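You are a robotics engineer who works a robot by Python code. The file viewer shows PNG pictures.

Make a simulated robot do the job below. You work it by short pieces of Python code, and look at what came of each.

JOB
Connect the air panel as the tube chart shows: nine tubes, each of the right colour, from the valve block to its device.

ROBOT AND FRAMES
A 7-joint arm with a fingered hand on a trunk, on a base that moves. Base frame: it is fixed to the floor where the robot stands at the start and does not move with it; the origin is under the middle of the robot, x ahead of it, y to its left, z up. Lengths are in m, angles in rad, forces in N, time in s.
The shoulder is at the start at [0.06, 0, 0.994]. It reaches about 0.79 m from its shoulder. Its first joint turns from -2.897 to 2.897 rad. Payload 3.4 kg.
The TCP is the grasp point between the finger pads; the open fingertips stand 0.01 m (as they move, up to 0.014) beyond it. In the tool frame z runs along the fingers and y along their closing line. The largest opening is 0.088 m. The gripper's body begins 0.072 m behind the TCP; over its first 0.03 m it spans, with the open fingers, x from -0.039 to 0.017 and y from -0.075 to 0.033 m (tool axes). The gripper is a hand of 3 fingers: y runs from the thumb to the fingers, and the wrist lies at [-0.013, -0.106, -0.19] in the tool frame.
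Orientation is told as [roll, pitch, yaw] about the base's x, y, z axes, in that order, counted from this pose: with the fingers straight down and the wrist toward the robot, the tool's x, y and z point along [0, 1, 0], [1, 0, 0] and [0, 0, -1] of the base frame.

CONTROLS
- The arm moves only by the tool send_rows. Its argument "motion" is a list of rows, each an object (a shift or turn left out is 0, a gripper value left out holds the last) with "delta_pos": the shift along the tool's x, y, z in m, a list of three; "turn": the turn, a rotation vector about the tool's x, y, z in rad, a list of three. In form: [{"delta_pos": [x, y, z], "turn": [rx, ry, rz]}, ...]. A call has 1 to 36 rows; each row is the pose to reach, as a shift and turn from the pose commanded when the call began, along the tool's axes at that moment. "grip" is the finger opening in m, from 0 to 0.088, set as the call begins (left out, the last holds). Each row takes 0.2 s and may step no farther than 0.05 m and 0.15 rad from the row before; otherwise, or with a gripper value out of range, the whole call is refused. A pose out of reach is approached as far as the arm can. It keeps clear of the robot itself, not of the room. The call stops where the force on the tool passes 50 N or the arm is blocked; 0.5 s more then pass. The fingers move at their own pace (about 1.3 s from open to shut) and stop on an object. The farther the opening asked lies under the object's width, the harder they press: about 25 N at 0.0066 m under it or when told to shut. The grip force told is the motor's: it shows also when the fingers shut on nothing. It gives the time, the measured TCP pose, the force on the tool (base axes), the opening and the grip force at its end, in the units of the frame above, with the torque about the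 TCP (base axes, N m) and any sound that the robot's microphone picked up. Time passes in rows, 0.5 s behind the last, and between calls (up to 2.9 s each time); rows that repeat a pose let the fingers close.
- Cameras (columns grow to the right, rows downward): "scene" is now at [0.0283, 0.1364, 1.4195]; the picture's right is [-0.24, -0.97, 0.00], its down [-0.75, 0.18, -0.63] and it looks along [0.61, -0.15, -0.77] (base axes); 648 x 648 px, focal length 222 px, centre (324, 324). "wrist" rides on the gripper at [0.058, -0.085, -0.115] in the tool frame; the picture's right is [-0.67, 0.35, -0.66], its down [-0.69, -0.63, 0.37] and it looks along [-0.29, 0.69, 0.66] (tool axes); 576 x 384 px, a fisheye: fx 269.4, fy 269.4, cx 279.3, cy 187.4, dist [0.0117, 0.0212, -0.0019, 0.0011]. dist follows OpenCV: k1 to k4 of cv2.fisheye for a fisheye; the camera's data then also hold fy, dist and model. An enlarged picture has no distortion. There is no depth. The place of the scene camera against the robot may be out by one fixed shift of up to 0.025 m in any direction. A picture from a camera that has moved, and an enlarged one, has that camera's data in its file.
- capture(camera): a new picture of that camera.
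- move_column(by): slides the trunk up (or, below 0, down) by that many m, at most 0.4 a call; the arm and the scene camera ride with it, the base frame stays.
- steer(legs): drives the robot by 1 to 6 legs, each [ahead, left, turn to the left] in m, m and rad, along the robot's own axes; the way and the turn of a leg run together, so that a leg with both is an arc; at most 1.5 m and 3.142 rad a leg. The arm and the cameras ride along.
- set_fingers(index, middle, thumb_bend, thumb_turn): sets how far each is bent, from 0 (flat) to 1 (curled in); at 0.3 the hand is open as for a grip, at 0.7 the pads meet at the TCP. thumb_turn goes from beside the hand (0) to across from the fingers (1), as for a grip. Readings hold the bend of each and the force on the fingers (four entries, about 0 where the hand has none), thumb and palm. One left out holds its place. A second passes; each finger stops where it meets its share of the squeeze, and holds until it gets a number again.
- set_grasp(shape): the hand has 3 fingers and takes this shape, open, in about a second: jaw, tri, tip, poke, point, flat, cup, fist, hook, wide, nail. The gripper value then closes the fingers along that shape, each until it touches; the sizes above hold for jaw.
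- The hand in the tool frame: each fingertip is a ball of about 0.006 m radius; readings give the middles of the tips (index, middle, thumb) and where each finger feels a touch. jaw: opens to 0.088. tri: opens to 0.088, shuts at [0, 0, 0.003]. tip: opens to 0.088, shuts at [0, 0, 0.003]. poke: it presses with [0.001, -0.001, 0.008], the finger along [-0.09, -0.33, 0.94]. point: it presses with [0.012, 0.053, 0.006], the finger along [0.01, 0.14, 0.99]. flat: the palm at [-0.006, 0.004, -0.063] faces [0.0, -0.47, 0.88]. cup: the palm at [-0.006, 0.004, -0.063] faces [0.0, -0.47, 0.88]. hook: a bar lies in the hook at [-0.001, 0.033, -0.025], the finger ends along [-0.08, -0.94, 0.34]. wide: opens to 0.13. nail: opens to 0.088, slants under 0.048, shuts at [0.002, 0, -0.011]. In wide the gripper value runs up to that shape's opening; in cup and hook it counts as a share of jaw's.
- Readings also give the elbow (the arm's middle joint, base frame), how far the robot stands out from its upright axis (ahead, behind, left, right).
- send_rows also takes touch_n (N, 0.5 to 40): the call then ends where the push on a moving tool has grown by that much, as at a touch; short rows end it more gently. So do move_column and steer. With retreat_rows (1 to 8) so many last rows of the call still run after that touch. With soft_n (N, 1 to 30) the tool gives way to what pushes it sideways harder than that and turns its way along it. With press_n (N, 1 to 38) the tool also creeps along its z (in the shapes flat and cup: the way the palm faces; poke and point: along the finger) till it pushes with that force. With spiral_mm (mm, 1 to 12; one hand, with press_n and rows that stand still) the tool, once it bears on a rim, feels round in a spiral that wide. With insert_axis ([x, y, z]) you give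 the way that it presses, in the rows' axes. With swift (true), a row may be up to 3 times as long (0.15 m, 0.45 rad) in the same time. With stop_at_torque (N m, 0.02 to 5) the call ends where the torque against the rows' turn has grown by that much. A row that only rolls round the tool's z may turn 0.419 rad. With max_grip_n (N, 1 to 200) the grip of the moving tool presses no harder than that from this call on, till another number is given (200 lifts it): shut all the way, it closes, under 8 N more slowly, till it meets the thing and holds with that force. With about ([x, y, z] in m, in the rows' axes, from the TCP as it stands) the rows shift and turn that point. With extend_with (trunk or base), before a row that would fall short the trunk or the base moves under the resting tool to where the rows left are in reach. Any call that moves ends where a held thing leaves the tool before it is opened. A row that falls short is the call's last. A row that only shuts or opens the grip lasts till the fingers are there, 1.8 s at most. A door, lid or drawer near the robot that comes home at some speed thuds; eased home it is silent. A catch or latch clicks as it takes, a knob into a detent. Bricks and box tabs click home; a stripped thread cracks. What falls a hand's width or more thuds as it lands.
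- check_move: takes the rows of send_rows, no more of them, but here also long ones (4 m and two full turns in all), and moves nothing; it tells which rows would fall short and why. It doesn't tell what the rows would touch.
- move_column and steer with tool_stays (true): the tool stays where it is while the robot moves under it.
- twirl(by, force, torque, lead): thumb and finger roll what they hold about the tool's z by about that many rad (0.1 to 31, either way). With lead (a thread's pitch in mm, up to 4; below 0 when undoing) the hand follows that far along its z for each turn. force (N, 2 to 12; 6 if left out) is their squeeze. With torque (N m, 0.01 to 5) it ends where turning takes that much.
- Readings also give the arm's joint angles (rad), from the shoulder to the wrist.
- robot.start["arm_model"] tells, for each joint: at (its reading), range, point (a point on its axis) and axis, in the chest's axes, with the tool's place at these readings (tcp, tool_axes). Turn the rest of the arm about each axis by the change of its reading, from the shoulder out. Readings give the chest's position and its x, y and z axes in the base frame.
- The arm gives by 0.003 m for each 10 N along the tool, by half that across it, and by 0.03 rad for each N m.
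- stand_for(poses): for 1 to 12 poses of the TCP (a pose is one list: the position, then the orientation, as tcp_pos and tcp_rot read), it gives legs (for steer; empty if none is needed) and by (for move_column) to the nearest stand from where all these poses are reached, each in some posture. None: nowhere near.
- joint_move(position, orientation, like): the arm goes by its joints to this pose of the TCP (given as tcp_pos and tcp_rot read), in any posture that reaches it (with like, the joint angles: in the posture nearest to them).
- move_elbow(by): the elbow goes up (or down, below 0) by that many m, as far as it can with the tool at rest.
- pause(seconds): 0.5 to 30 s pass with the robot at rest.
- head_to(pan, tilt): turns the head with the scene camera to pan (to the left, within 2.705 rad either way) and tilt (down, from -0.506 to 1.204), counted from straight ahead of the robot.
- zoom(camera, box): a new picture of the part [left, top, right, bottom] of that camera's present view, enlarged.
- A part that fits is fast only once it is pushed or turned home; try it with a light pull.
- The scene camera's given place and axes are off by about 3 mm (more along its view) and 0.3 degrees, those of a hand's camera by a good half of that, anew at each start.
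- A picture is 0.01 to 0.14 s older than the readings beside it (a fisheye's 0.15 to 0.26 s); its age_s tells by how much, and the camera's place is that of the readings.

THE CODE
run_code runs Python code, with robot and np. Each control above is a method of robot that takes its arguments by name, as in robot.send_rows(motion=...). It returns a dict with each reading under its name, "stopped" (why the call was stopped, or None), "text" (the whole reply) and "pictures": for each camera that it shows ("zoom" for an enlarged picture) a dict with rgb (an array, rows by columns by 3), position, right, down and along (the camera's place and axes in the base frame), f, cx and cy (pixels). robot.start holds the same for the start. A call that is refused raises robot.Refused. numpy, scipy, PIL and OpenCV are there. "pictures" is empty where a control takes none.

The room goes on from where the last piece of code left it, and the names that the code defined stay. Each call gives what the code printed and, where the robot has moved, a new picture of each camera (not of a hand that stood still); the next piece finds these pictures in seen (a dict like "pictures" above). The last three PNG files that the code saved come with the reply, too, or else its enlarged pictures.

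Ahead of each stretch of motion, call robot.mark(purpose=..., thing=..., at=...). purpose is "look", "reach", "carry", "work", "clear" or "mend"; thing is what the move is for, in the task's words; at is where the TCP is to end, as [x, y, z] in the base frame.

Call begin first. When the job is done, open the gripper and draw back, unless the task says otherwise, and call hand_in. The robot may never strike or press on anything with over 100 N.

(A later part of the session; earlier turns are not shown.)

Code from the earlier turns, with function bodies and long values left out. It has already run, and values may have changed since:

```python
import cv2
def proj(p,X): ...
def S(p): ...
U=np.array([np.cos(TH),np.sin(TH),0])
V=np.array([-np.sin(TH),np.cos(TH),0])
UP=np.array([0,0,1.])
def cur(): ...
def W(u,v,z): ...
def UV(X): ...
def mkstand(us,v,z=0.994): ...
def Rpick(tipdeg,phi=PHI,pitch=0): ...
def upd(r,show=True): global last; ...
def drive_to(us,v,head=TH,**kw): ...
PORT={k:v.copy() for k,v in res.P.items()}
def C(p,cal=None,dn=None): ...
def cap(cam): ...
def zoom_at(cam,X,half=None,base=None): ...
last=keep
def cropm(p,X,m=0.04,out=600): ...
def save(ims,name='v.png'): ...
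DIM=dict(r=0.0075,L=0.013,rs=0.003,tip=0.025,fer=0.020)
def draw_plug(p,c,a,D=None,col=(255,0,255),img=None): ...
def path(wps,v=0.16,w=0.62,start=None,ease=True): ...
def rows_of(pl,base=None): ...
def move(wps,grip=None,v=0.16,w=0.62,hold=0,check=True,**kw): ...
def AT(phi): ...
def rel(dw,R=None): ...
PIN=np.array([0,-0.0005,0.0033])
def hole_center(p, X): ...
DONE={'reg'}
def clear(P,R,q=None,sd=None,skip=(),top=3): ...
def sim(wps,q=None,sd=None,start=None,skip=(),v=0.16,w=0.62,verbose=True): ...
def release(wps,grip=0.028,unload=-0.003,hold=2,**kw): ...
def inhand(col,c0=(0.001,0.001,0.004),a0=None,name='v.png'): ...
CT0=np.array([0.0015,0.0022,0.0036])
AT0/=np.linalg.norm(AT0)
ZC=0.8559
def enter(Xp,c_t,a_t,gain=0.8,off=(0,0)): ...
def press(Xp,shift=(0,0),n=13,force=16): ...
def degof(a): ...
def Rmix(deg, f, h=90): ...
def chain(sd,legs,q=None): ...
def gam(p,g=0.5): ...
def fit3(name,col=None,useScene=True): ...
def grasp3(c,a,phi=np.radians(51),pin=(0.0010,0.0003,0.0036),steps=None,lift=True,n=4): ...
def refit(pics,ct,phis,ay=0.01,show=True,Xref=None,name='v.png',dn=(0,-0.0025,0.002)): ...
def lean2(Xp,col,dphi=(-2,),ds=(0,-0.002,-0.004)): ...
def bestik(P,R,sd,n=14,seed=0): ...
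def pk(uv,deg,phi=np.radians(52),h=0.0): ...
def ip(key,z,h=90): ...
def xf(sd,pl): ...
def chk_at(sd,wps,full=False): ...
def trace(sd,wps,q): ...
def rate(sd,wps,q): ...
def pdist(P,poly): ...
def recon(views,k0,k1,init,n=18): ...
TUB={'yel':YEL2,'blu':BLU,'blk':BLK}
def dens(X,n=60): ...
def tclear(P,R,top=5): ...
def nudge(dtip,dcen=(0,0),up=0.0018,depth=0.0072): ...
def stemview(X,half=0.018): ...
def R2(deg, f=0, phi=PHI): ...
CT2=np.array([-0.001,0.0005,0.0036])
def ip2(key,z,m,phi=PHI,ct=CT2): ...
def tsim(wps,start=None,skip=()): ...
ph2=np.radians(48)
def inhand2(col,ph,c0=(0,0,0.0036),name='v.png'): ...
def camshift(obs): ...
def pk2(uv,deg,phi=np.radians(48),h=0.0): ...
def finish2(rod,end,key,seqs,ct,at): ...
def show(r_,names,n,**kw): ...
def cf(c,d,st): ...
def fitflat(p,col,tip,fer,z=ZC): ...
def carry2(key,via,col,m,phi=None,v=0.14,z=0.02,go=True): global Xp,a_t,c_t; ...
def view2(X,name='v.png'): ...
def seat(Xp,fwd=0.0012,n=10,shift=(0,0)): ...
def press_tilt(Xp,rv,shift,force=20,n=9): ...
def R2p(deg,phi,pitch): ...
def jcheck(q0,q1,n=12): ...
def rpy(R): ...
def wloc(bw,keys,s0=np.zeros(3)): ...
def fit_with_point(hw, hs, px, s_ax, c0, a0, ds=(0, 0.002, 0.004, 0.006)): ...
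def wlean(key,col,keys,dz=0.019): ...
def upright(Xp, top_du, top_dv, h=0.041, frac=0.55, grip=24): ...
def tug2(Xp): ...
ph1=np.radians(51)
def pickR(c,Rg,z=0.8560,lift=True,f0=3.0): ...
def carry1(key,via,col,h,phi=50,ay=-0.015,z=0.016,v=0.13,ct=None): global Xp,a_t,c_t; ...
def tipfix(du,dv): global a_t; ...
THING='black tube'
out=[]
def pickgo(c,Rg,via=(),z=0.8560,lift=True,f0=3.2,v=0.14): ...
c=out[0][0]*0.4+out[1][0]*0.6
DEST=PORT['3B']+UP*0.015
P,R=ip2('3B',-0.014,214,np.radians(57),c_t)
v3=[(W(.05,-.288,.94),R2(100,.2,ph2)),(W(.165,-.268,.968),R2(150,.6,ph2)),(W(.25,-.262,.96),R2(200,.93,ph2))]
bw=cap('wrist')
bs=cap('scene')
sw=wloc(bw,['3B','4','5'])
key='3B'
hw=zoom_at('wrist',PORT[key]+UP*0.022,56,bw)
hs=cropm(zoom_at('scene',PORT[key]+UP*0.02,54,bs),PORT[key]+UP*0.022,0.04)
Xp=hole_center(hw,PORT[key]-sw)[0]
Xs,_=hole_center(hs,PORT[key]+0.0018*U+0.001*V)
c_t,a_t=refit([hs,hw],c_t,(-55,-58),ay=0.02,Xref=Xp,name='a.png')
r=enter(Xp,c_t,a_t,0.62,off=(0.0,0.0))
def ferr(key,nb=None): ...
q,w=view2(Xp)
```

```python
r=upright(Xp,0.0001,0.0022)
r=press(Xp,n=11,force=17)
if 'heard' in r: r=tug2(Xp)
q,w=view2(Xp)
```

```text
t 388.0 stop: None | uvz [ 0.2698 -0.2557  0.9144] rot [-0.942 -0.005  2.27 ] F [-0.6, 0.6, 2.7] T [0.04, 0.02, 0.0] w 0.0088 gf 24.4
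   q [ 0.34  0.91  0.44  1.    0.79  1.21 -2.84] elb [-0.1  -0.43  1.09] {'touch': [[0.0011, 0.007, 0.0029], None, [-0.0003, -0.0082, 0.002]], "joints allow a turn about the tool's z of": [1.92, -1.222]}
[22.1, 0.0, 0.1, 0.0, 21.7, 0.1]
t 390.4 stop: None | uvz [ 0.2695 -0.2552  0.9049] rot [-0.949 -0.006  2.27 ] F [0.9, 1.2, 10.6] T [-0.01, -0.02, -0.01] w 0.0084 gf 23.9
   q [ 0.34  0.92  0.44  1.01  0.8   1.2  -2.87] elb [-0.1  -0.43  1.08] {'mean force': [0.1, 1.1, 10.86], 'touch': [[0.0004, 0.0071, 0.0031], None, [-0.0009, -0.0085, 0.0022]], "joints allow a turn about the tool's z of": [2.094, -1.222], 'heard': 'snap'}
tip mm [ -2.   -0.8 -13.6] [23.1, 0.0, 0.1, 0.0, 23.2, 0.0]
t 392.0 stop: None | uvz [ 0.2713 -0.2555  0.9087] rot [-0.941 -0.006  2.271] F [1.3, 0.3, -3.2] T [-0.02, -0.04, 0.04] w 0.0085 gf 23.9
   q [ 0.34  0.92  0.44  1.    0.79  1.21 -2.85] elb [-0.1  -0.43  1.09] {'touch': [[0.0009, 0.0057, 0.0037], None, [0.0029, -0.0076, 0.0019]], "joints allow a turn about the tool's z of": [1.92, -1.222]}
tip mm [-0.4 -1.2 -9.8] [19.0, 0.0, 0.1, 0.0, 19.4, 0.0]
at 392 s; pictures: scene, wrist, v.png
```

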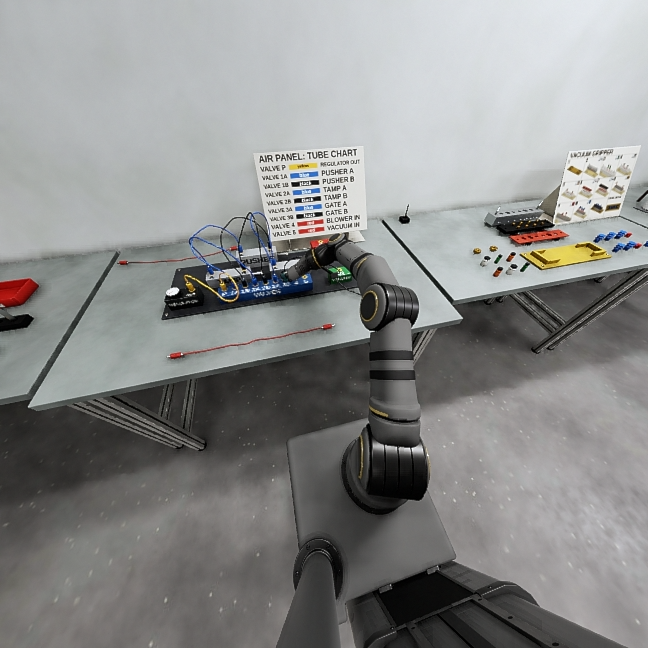

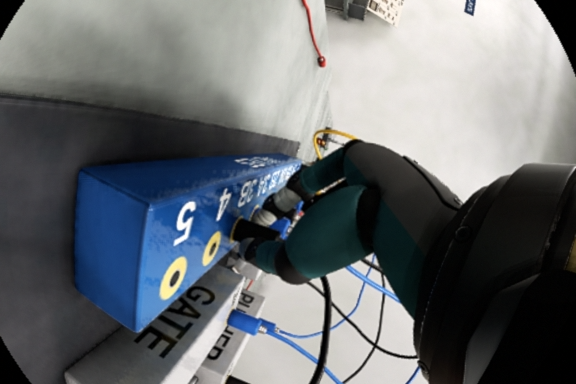

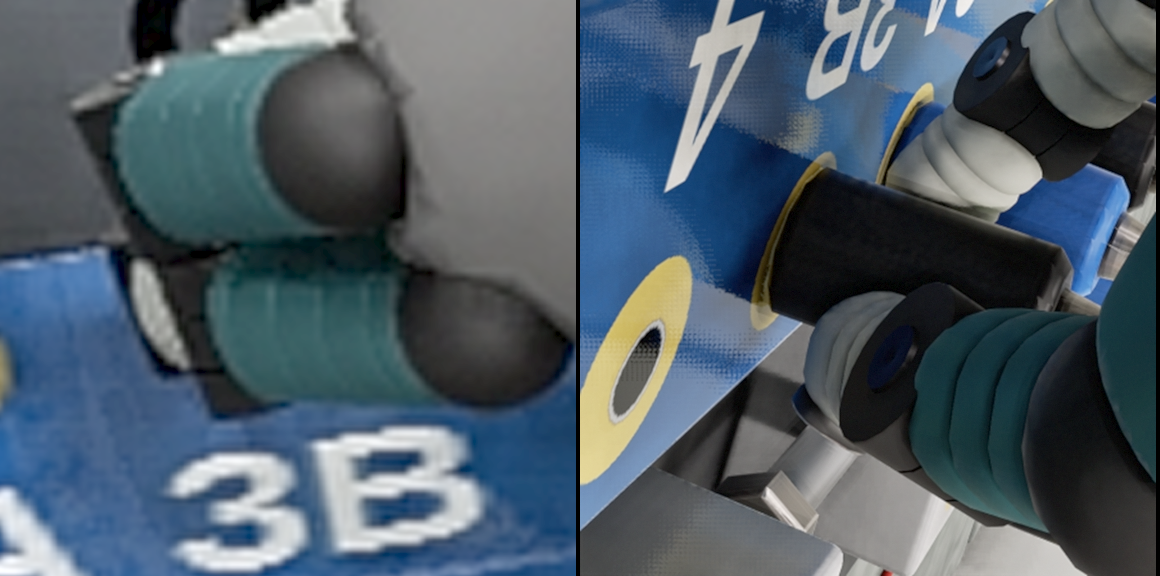

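```python
DONE.add('3B'); r=release(None,grip=0.026,unload=-0.002)
bs=cap('scene'); z=zoom_at('scene',W(0.18,-0.52,0.86),70,bs); save([gam(z,0.7)])
TUB['k2']=np.array([(0.275,-0.2556,0.924),(0.29,-0.265,0.955),(0.32,-0.31,0.97),(0.315,-0.38,0.94),(0.26,-0.43,0.90),(0.21,-0.48,0.87),(0.165,-0.53,0.858),(0.14,-0.56,0.856)])
us,v=-0.225,-0.39; sd=mkstand(us,v,0.95); dB=W(us,v,0)-W(*UV(last['chest position'])[:2],0)-0.06*U
Rg=Rpick(-120,ph1); Pa=W(0.135,-0.555,0.95)
w0=[(W(.18,-.33,.985),R2(188,.75,ph2)),(W(.09,-.45,.995),R2(115,.3,ph2)),(Pa-dB,Rg)]
q=sim(w0,w=0.68); tsim(w0)
via2=[(W(.22,-.53,1.0),Rmix(-108,.45)),(W(.345,-.44,0.995),Rmix(-92,.92)),(W(.364,-.37,.957),Rmix(-88,1))]
q=chain(sd,[('pick',[pk((.13,-.575),-120,h=0.03),pk((.13,-.575),-120)]),('gB',[pk((.13,-.575),-120,h=0.032)]+via2+[ip('gB',0.02,92),ip('gB',-0.012,92)])],q)
```

```text
t 393.7 stop: None | uvz [ 0.2461 -0.2727  0.9424] rot [-0.941 -0.006  2.269] F [-0.2, 0.4, -0.2] T [0.0, 0.01, 0.0] w 0.0268 gf 0.0
   q [ 0.42  0.77  0.46  1.14  0.81  1.23 -2.86] elb [-0.12 -0.44  1.12] {"joints allow a turn about the tool's z of": [2.094, -1.396]}
sim rows 28 err 0.0001 margin 0.16 maxdq 0.25 q [ 0.47 -0.02  0.41  2.05 -1.03  0.98  0.78] [('thumb-plug3B', 44), ('index-plug3B', 45), ('thumb-valve', 53), ('index-valve', 95), ('thumb-vac', 131)]
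   tubes [('thumb-k2', 42), ('index-k2', 46), ('index-b2', 57), ('mid-k2', 64)]
pick     sim rows 6 err 0.0000 margin 0.38 maxdq 0.11 q [ 0.48  0.15  0.38  2.19 -1.31  0.85  1.13] [('index-plate', 53), ('palm-plate', 67), ('index-vac', 77), ('palm-vac', 88), ('cam-valve', 156)]
gB       sim rows 21 err 0.0001 margin 0.38 maxdq 0.25 q [ 0.55  0.84  0.5   1.24  0.88  0.82 -0.48] [('index-gate', 13), ('thumb-gate', 13), ('mid-gate', 21), ('mid-blow', 42), ('index-blow', 56)]
at 394 s; pictures: scene, wrist, v.png
```

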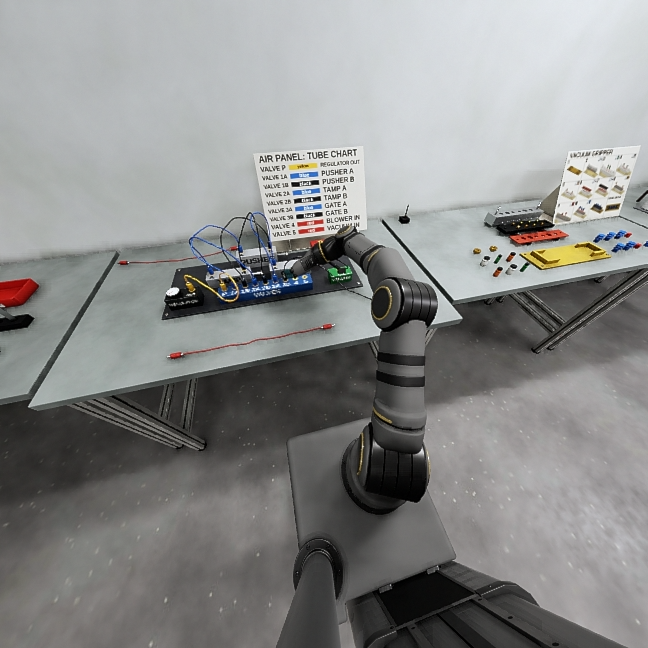

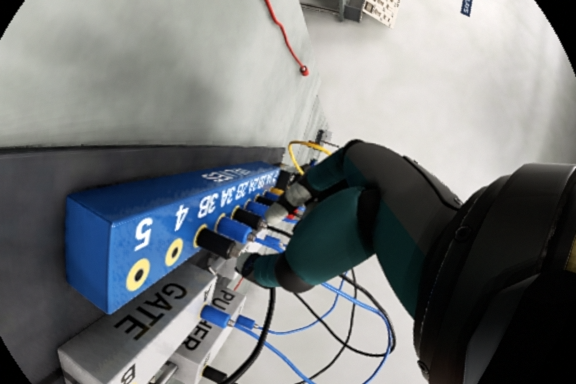

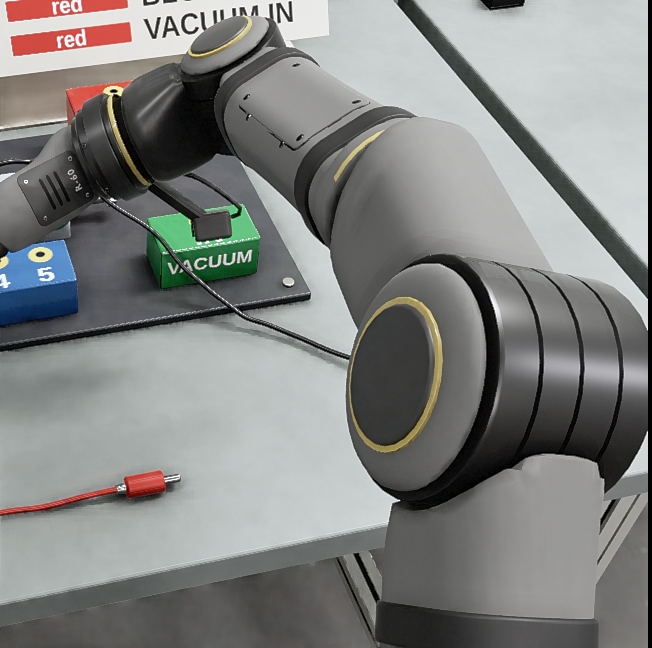

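```python
robot.mark(purpose='reach',thing=THING,at=[float(x) for x in W(0.125,-0.57,0.859)])
r=move(w0,w=0.68)
if r and not r['stopped']: r=drive_to(us,v)
bs=cap('scene'); bw=cap('wrist'); X=W(0.125,-0.57,ZC); qs=cropm(zoom_at('scene',X,54,bs),X,0.06,600); qw=cropm(zoom_at('wrist',X,70,bw),X,0.06,600); save([gam(qs,0.7),gam(qw,0.7)])
```

```text
28 rows: every row is in reach
t 399.8 stop: None | uvz [ 0.0441 -0.5312  0.9504] rot [-0.678 -0.002 -0.416] F [0.6, -0.6, -0.2] T [-0.01, 0.01, -0.06] w 0.0268 gf 0.1
   q [ 0.52 -0.02  0.47  2.04 -1.03  0.99  0.79] elb [-0.29 -0.37  1.21] {"joints allow a turn about the tool's z of": [2.269, -2.443]}
   err mm [0.4 2.1 0.4] rad 0.0034
t 401.0 stop: None | uvz [ 0.1361 -0.5494  0.9508] rot [-0.684 -0.003 -0.421] F [0.1, -1.0, -0.2] T [-0.03, 0.03, 0.03] w 0.0268 gf 0.0
   q [ 0.52 -0.02  0.47  2.05 -1.03  0.99  0.79] elb [-0.19 -0.38  1.21] 
base [0.1687, -0.3682, 0.111] [-0.2835 -0.3854  0.9496]
at 401 s; pictures: scene, wrist, v.png
```

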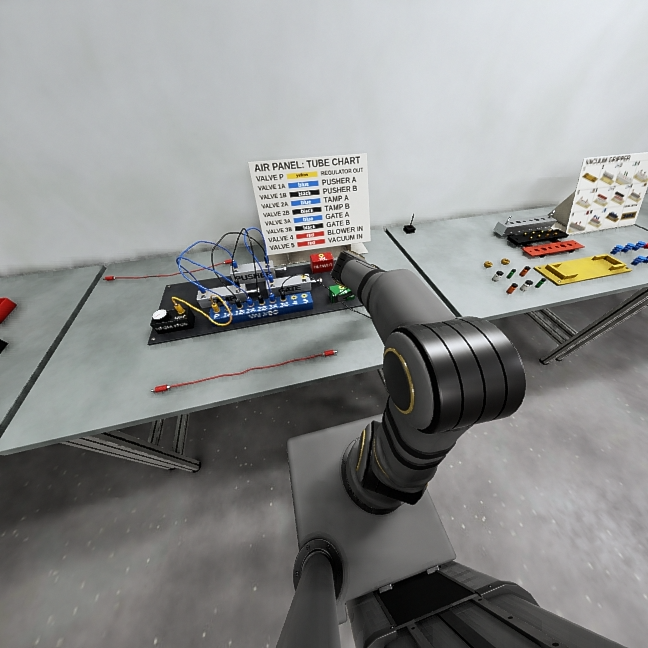

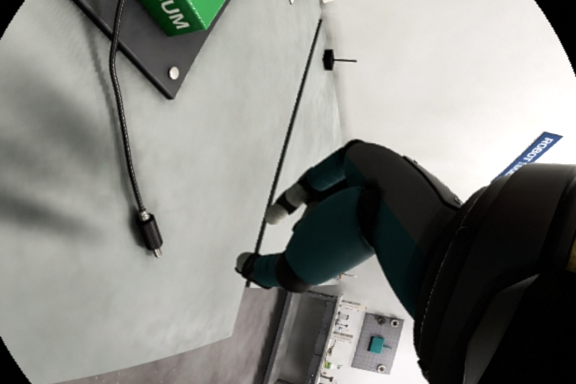

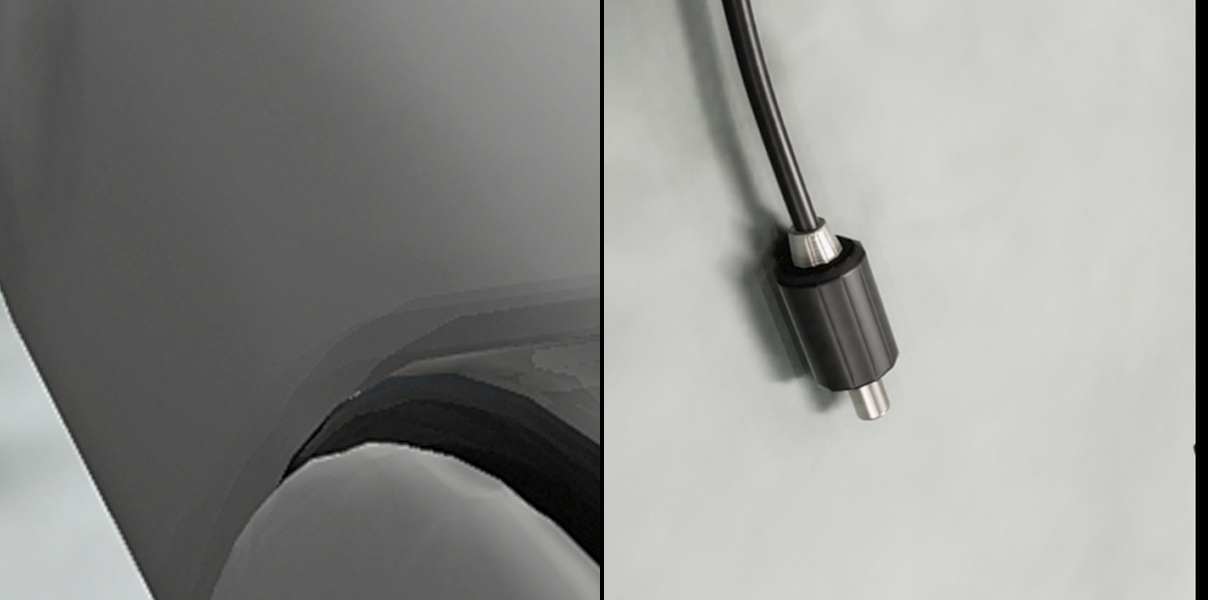

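```python
c,a=fitflat(qw,'k',(269,412),(203,226))
print(UV(c),degof(a))
import inspect
```

```text
fit c [ 0.1195 -0.5554  0.8559] a [-0.6666 -0.7454 -0.    ] deg -131.8 n [[('b', 101), ('s', 26), ('f', 16)]] cost 14.5  
[ 0.1195 -0.5554  0.8559] -131.80324179981682
at 401 s; pictures: none, as the robot has not moved
```

```python
save([draw_plug(qw,c,a)],'v.png'); print(UV(cur()[0]))
```

```text
[ 0.1361 -0.5494  0.9508]
at 401 s; pictures: v.png
```

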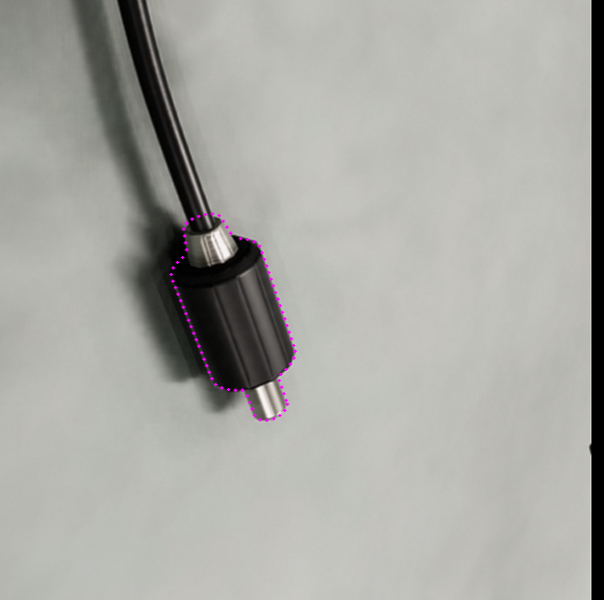

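```python
DEST=PORT['gB']+UP*0.015
r=pickgo(c,Rpick(degof(a),ph1))
ct,at=inhand('k',a0=AT(ph1))
```

```text
t 403.3 stop: None | uvz [ 0.1219 -0.5547  0.8586] rot [-0.681 -0.005 -0.619] F [1.1, -0.7, 6.5] T [-0.06, 0.0, -0.03] w 0.0242 gf 0.1
   q [ 0.47  0.22  0.45  2.11 -1.22  1.08  1.22] elb [-0.14 -0.41  1.2 ] {'touch': [[0.002, 0.0213, 0.0103], None, [0.0017, -0.0231, 0.01]], "joints allow a turn about the tool's z of": [2.269, -2.793]}
[3.6, 0.0, 0.0, 0.0, 2.3, 0.0] plug in tool [ 0.     -0.0013  0.0034]
t 404.7 stop: None | uvz [ 0.122  -0.5552  0.86  ] rot [-0.679 -0.008 -0.619] F [0.7, -0.9, 5.1] T [-0.09, 0.0, 0.03] w 0.0047 gf 9.5
   q [ 0.47  0.22  0.45  2.11 -1.22  1.08  1.22] elb [-0.14 -0.41  1.2 ] {'mean force': [1.08, -1.16, 4.84], 'touch': [[0.0005, 0.0095, 0.0061], None, [-0.0002, -0.0065, 0.0028]], "joints allow a turn about the tool's z of": [2.269, -2.793]}
[15.4, 0.0, 0.0, 0.0, 10.8, 0.0] [[0.0006, 0.0112, 0.004], [-0.0074, -0.0034, -0.0425], [0.0001, -0.0108, 0.0033]]
t 406.2 stop: None | uvz [ 0.1208 -0.5561  0.8905] rot [-0.678 -0.003 -0.618] F [-0.3, -1.4, 0.7] T [-0.03, -0.04, -0.01] w 0.0052 gf 4.1
   q [ 0.48  0.14  0.45  2.08 -1.14  1.1   1.11] elb [-0.15 -0.4   1.21] {'touch': [[-0.0003, 0.0069, 0.0039], None, [-0.0003, -0.008, 0.0024]], "joints allow a turn about the tool's z of": [2.094, -2.793]}
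[6.0, 0.0, 0.1, 0.1, 6.0, 0.0] [[0.0006, 0.0112, 0.004], [-0.0074, -0.0027, -0.0482], [0.0004, -0.0111, 0.0032]]
in hand [0.0028 0.0021 0.003 ] [-0.7682  0.0624  0.6371] n 0.0041 s -0.0005 phi 50.3
at 406 s; pictures: scene, wrist, v.png
```

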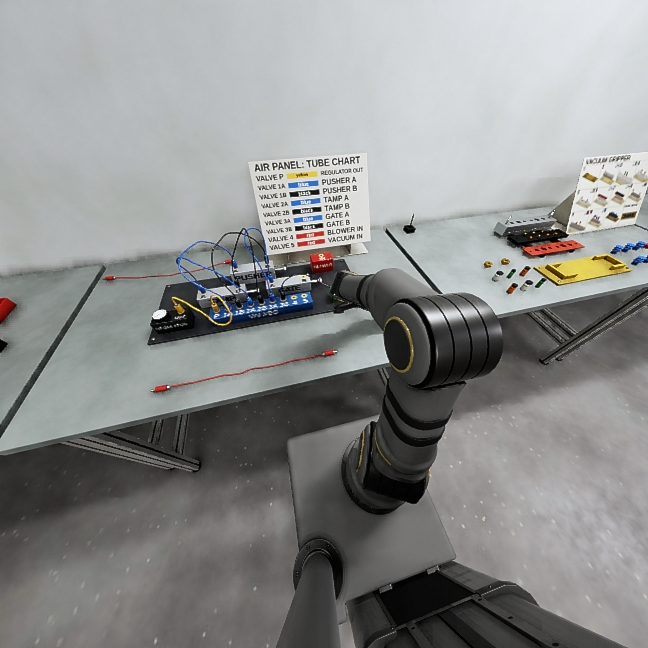

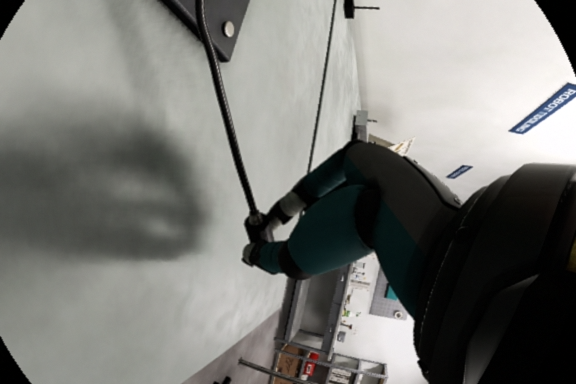

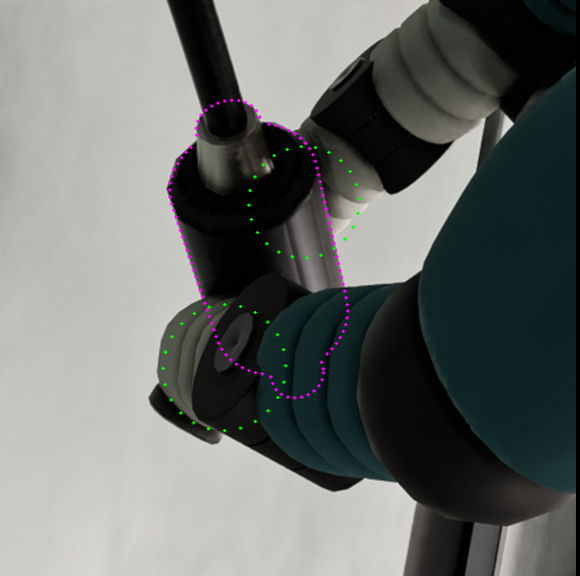

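```python
r=carry1('gB',via2,'k',92,phi=49)
```

```text
sim rows 21 err 0.0001 margin 0.49 maxdq 0.20 q [ 0.57  0.75  0.54  1.24  0.74  0.79 -0.42] [('thumb-gate', 42), ('index-gate', 44), ('mid-blow', 49), ('index-blow', 64), ('index-plate', 81)]
21 rows: every row is in reach
t 411.1 stop: None | uvz [ 0.3634 -0.3422  0.9374] rot [ 0.861 -0.011  0.144] F [0.0, -0.1, 0.6] T [0.0, -0.05, -0.05] w 0.0043 gf 4.5
   q [ 0.59  0.78  0.6   1.23  0.68  0.78 -0.38] elb [-0.04 -0.48  1.12] {'mean force': [-0.3, 0.12, -0.53], 'touch': [[0.0011, 0.0074, 0.0037], None, [0.0005, -0.007, 0.003]], "joints allow a turn about the tool's z of": [1.222, -0.873]}
   err mm [ 1.7 -0.8 -1.6] rad 0.0070
scene ring offset uv mm [1.8 0.5] score 10.3
wrist ring offset uv mm [-0.3  1.2] score 14.5
   phi 50.8 ay -0.019 [0.0023 0.002  0.0035] score 121
   phi 51.0 ay -0.024 [0.0023 0.002  0.0035] score 121
   phi 51.0 ay -0.030 [0.0023 0.0019 0.0034] score 120
tip-port mm [ 2.3 -2.4 15.9] centre [ 2.8 -1.7 40.6] tilt [-1.  -1.8]
at 412 s; pictures: scene, wrist, v.png
```

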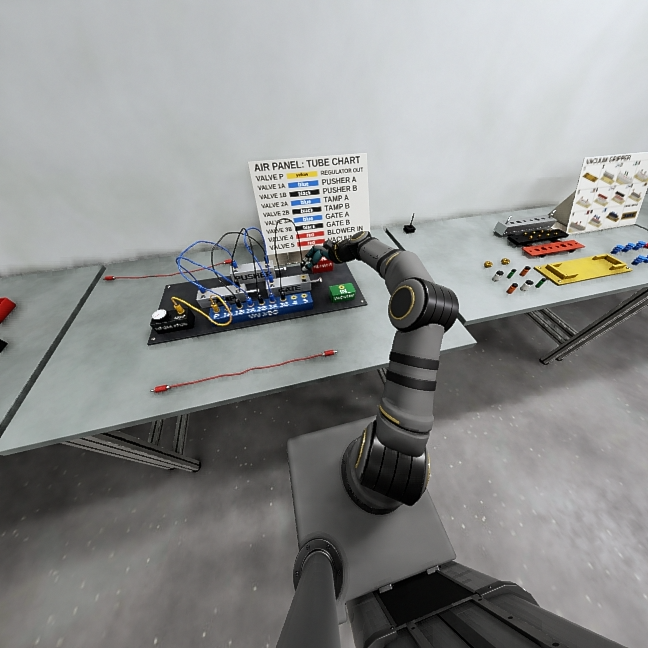

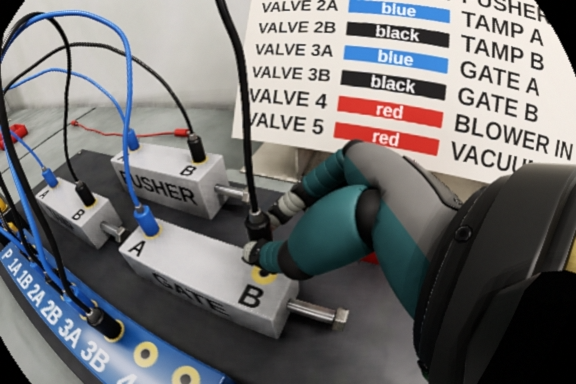

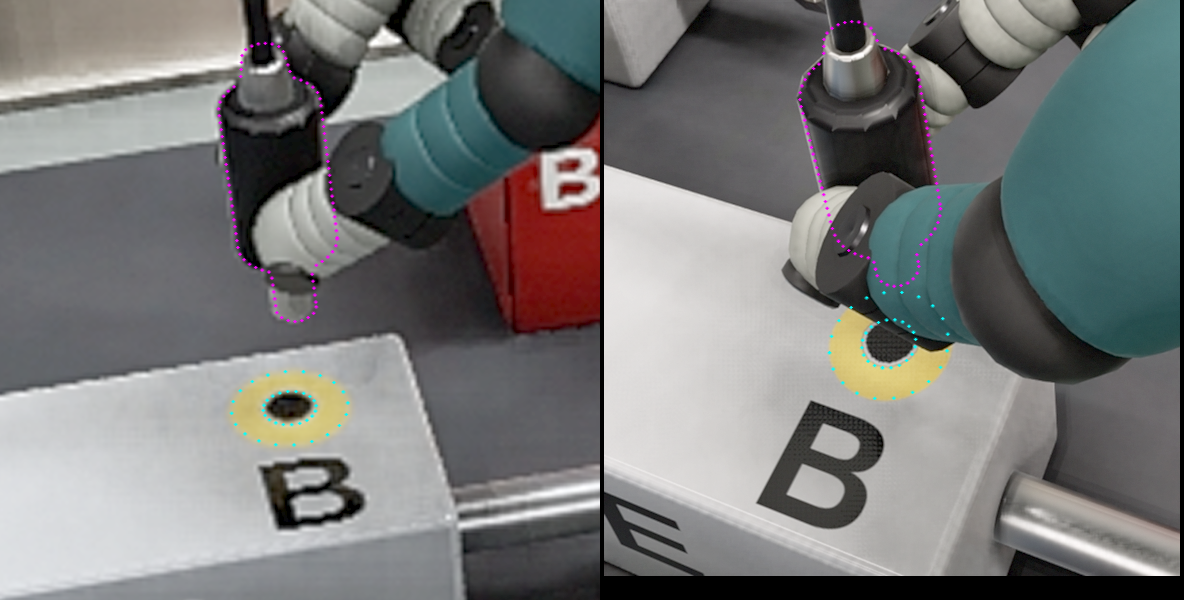

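```python
tipfix(-0.0004,0.0005)
r=enter(Xp,c_t,a_t)
ferr('gB')
```

```text
t 414.6 stop: stopped in row 11: the force on the tool changed by as much as was asked; the commanded pose now lies on the row's line, as far along as the tool got | uvz [ 0.3599 -0.3398  0.9173] rot [ 0.864 -0.038  0.144] F [-0.3, -1.1, 0.7] T [0.0, 0.04, -0.02] w 0.005 gf 9.3
   q [ 0.63  0.8   0.64  1.3   0.72  0.71 -0.49] elb [-0.04 -0.49  1.11] {'touch': [[0.0024, 0.0082, 0.0038], None, [0.0011, -0.0073, 0.0025]], "joints allow a turn about the tool's z of": [1.396, -1.047], 'stopped in row 11': "the force on the tool changed by as much as was asked; the commanded pose now lies on the row's line, as far along as the tool got"}
tip mm [-0.8  0.6 -4.2] [10.8, 0.0, 0.0, 0.0, 11.0, 0.1]
at 415 s; pictures: scene, wrist, 937_zoom.png
```

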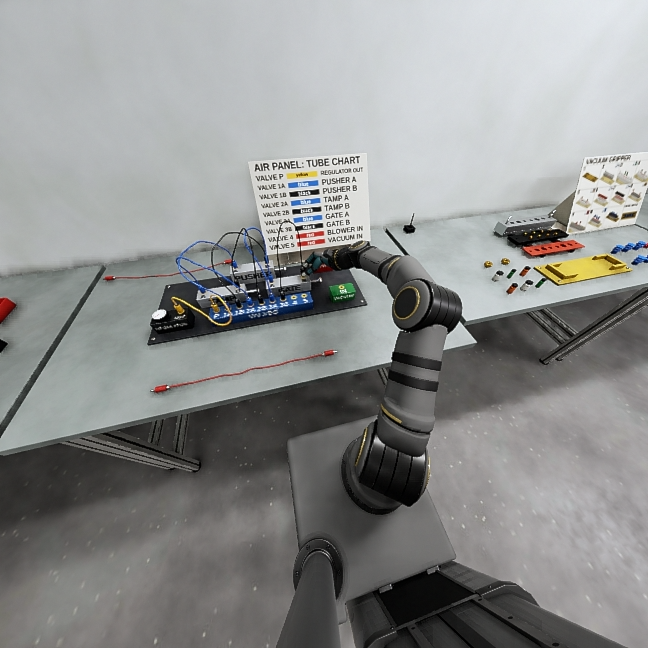

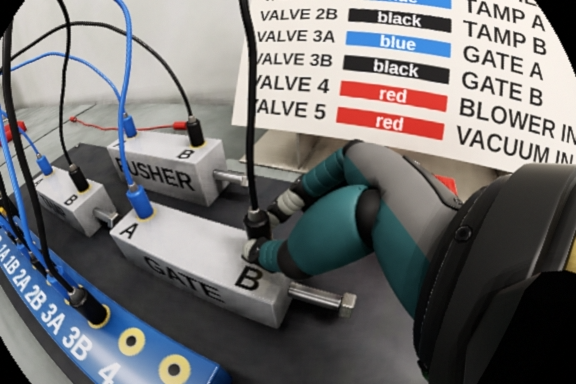

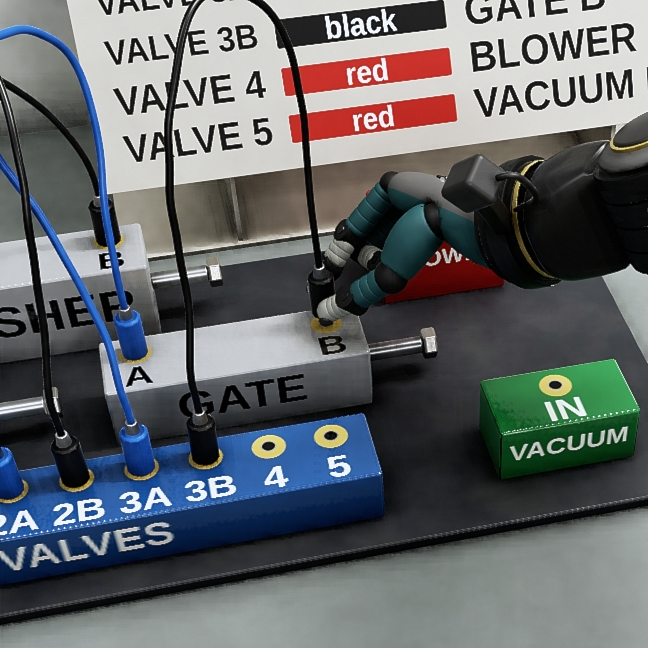

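```python
g=ferr('gB'); 
w=zoom_at('wrist',PORT['gB']+UP*0.02,56,cap('wrist'))
T,R=cur(); w['col']='k'; w['fing']=True
save([g,draw_plug(gam(w,0.7),T+R@c_t,R@a_t)],'v.png')
```

```text
at 415 s; pictures: v.png
```

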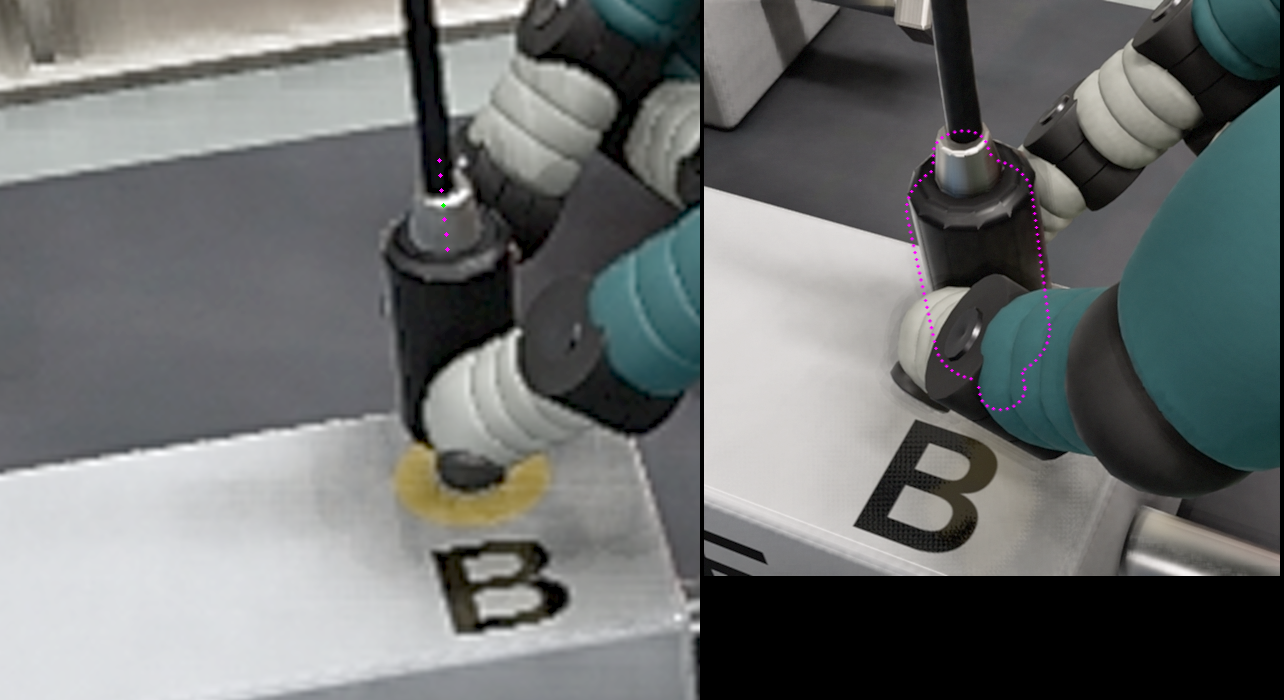

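```python
r=press(Xp,n=11,force=17)
print(r.get('heard'))
if 'heard' in r: r2=tug2(Xp)
g=ferr('gB'); save([g],'v.png')
```

```text
t 417.4 stop: None | uvz [ 0.3613 -0.3403  0.9067] rot [ 0.869 -0.045  0.141] F [1.6, -0.3, 15.1] T [0.07, -0.03, -0.04] w 0.0036 gf 23.8
   q [ 0.64  0.82  0.65  1.31  0.74  0.69 -0.52] elb [-0.04 -0.49  1.11] {'mean force': [0.99, -0.33, 9.55], 'touch': [[0.001, 0.0082, 0.004], None, [0.0018, -0.0063, 0.0037]], "joints allow a turn about the tool's z of": [1.396, -1.047], 'heard': 'snap'}
tip mm [  0.7   0.3 -14.7] [28.3, 0.1, 0.0, 0.1, 27.6, 0.0]
snap
t 418.7 stop: None | uvz [ 0.3609 -0.339   0.91  ] rot [ 0.864 -0.036  0.142] F [-1.2, -0.1, -5.0] T [-0.02, 0.05, 0.01] w 0.0033 gf 24.3
   q [ 0.64  0.81  0.64  1.31  0.73  0.7  -0.5 ] elb [-0.04 -0.49  1.11] {'touch': [[0.0004, 0.0076, 0.0038], None, [-0.0012, -0.0069, 0.0027]], "joints allow a turn about the tool's z of": [1.396, -1.047]}
tip mm [  0.1   1.4 -11.5] [21.7, 0.1, 0.0, 0.0, 23.6, 0.0]
at 419 s; pictures: scene, wrist, v.png
```

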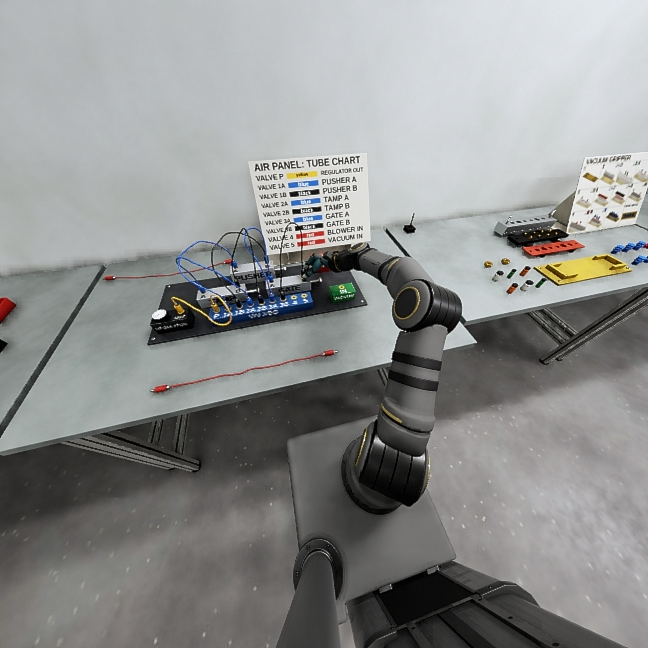

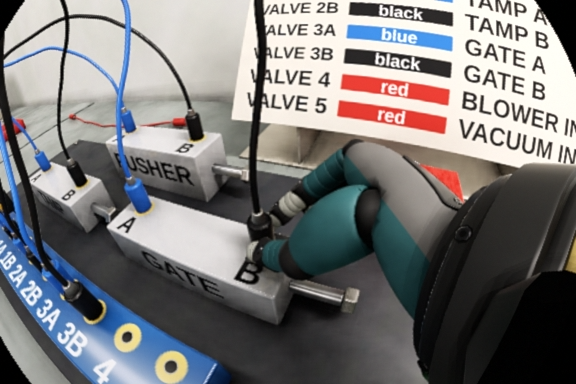

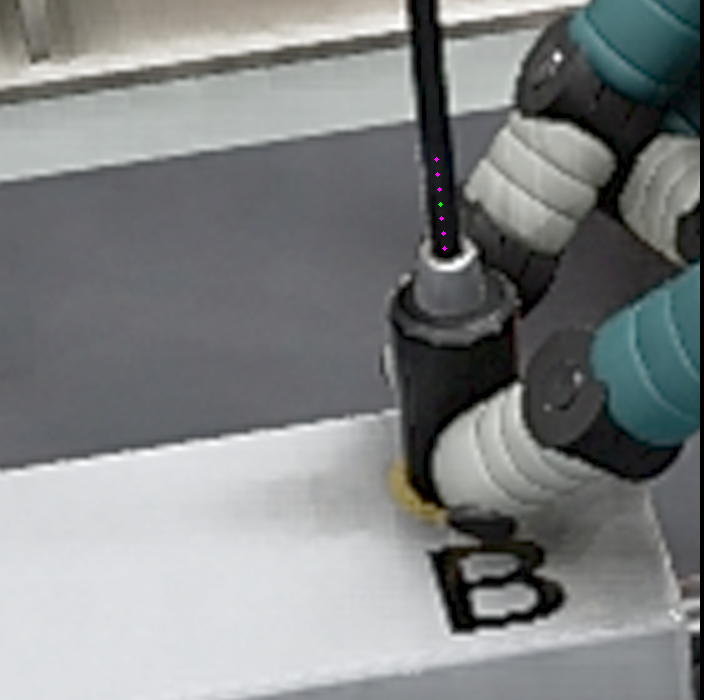

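```python
DONE.add('gB')
print(CT0,AT0,CT2,PIN,DIM)
```

```text
[0.0015 0.0022 0.0036] [-0.8303  0.035   0.5562] [-0.001   0.0005  0.0036] [ 0.     -0.0005  0.0033] {'r': 0.00735, 'L': 0.0128, 'rs': 0.003, 'tip': 0.0247, 'fer': 0.02}
at 419 s; pictures: none, as the robot has not moved
```

```python
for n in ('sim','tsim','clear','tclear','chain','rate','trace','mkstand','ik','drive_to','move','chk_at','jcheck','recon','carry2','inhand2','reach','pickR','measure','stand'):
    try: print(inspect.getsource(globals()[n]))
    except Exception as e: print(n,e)
print({k:np.round([UV(v[0]),UV(v[len(v)//2]),UV(v[-1])],3).tolist() for k,v in TUB.items()})
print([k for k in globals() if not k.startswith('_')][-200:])
```

```text
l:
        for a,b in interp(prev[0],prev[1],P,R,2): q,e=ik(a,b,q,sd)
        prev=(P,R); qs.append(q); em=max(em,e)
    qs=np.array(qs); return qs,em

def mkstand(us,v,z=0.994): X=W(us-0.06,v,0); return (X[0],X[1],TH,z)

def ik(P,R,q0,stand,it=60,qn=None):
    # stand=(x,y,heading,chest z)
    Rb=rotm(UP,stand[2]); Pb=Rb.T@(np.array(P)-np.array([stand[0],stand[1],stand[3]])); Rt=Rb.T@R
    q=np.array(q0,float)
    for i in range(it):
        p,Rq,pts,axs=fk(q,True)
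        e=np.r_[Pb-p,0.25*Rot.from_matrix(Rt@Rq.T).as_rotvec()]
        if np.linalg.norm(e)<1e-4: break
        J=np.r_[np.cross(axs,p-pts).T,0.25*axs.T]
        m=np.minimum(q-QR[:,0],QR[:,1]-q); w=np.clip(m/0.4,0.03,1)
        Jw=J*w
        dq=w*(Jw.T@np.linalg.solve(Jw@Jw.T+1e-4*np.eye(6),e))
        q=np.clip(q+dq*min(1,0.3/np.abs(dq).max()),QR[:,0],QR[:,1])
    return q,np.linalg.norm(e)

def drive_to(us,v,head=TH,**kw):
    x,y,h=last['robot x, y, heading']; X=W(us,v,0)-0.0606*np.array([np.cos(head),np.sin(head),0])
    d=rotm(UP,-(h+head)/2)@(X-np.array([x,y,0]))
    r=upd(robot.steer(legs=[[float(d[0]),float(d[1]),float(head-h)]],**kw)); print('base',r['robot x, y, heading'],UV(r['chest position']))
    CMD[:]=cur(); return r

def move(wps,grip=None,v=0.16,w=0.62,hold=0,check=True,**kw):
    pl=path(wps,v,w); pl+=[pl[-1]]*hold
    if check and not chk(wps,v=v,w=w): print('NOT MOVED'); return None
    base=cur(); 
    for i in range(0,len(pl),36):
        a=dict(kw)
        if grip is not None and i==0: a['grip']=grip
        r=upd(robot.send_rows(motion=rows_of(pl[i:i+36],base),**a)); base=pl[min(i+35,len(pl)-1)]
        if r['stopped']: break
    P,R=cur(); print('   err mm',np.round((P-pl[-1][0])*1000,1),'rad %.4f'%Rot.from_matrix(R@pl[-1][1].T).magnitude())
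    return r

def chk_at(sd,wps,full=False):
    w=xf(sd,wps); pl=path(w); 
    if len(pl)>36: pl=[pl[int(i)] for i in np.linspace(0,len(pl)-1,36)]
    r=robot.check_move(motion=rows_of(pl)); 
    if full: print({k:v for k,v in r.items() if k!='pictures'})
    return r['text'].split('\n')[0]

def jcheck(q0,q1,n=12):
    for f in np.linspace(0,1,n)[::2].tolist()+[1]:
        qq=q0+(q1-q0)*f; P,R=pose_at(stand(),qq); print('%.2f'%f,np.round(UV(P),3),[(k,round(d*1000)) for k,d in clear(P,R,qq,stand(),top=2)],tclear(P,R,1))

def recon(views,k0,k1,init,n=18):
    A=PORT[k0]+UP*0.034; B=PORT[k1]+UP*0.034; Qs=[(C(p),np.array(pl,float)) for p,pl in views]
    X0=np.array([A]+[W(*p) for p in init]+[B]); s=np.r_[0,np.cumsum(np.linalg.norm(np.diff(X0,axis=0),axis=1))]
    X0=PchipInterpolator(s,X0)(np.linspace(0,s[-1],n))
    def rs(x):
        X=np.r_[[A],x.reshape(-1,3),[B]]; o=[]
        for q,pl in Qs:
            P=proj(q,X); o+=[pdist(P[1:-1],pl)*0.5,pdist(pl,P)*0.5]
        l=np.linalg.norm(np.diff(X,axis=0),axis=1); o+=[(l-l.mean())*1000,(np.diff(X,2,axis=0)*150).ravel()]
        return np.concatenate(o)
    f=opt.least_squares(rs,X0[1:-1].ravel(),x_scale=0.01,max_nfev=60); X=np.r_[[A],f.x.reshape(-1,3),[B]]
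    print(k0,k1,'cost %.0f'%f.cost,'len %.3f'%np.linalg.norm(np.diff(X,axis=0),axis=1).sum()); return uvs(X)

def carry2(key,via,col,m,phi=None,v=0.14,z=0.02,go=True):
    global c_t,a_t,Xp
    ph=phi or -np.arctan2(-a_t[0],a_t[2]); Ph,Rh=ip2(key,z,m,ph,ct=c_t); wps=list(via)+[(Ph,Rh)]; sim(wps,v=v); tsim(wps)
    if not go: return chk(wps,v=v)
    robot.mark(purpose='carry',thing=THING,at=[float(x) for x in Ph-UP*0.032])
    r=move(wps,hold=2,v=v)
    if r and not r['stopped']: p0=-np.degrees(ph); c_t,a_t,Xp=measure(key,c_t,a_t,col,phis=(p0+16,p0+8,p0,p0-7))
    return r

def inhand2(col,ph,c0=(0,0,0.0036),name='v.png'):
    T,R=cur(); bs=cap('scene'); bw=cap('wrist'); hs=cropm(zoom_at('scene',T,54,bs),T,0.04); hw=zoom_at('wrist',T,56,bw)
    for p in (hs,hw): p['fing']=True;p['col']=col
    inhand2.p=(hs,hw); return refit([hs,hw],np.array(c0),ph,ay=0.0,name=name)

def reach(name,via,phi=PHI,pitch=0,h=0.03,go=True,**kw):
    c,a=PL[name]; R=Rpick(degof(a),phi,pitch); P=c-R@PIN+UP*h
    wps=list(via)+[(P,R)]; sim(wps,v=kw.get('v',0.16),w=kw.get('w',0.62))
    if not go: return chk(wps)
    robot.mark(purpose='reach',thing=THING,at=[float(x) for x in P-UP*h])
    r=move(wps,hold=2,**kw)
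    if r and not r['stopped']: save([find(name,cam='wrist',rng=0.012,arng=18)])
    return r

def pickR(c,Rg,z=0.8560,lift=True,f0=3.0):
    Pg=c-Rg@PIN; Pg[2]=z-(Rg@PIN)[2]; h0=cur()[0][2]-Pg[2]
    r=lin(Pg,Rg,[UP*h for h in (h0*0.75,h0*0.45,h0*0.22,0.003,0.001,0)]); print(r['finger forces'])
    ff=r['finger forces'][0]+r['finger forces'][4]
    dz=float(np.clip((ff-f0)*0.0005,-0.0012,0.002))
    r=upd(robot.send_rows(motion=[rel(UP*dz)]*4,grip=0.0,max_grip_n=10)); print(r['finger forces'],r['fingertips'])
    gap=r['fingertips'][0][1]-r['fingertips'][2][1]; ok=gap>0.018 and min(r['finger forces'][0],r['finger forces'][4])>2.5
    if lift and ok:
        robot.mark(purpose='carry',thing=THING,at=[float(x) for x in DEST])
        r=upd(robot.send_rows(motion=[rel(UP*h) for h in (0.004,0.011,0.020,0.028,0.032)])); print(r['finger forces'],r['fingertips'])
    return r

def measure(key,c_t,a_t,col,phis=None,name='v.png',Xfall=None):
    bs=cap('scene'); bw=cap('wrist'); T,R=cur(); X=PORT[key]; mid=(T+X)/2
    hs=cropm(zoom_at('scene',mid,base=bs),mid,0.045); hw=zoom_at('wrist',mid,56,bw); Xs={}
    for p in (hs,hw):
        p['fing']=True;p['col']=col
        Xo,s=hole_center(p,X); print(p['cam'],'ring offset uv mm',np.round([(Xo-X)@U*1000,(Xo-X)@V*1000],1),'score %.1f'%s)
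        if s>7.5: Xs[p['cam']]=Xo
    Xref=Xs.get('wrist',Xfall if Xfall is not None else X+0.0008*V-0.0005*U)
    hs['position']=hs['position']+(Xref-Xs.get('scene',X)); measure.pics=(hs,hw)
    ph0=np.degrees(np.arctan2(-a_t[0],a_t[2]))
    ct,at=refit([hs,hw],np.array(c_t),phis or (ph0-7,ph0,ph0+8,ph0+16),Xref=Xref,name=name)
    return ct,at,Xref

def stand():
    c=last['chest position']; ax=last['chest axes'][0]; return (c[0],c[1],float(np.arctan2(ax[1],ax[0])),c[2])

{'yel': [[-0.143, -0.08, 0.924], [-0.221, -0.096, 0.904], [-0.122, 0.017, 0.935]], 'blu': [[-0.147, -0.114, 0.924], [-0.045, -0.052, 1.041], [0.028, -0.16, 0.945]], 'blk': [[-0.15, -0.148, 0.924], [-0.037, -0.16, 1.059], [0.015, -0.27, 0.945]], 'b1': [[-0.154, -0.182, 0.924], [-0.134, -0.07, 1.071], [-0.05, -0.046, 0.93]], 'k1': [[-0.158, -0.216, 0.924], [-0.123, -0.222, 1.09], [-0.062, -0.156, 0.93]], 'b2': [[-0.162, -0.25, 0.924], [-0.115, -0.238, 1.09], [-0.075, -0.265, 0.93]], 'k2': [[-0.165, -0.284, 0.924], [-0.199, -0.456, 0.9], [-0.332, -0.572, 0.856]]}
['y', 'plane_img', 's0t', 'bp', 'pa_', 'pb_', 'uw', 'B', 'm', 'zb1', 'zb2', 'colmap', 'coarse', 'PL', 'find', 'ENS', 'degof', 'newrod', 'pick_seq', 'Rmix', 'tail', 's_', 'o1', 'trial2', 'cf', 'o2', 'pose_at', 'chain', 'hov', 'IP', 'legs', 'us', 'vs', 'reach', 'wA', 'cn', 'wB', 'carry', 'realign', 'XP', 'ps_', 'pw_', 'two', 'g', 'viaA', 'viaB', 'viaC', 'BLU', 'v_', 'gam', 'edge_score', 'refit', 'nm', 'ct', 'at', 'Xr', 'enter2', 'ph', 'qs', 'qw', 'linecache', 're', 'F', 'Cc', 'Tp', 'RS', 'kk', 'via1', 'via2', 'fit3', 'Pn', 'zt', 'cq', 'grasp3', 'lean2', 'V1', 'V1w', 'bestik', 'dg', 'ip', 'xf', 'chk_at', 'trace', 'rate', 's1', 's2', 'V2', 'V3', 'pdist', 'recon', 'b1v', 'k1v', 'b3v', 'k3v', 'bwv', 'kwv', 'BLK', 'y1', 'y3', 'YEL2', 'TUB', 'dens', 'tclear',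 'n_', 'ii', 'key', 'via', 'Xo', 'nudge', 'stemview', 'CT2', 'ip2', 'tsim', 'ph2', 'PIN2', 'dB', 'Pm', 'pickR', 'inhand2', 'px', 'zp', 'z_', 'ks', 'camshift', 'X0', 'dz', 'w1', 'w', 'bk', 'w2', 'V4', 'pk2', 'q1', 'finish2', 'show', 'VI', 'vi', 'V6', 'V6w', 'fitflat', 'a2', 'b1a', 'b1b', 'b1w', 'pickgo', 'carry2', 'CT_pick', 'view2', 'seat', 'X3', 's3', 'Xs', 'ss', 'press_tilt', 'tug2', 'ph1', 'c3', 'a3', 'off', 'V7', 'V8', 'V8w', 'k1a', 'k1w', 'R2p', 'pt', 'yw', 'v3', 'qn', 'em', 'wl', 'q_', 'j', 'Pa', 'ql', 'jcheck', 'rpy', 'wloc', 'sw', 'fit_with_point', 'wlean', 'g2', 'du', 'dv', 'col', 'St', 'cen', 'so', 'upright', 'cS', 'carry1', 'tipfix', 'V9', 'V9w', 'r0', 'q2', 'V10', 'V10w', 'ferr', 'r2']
at 419 s; pictures: none, as the robot has not moved
```

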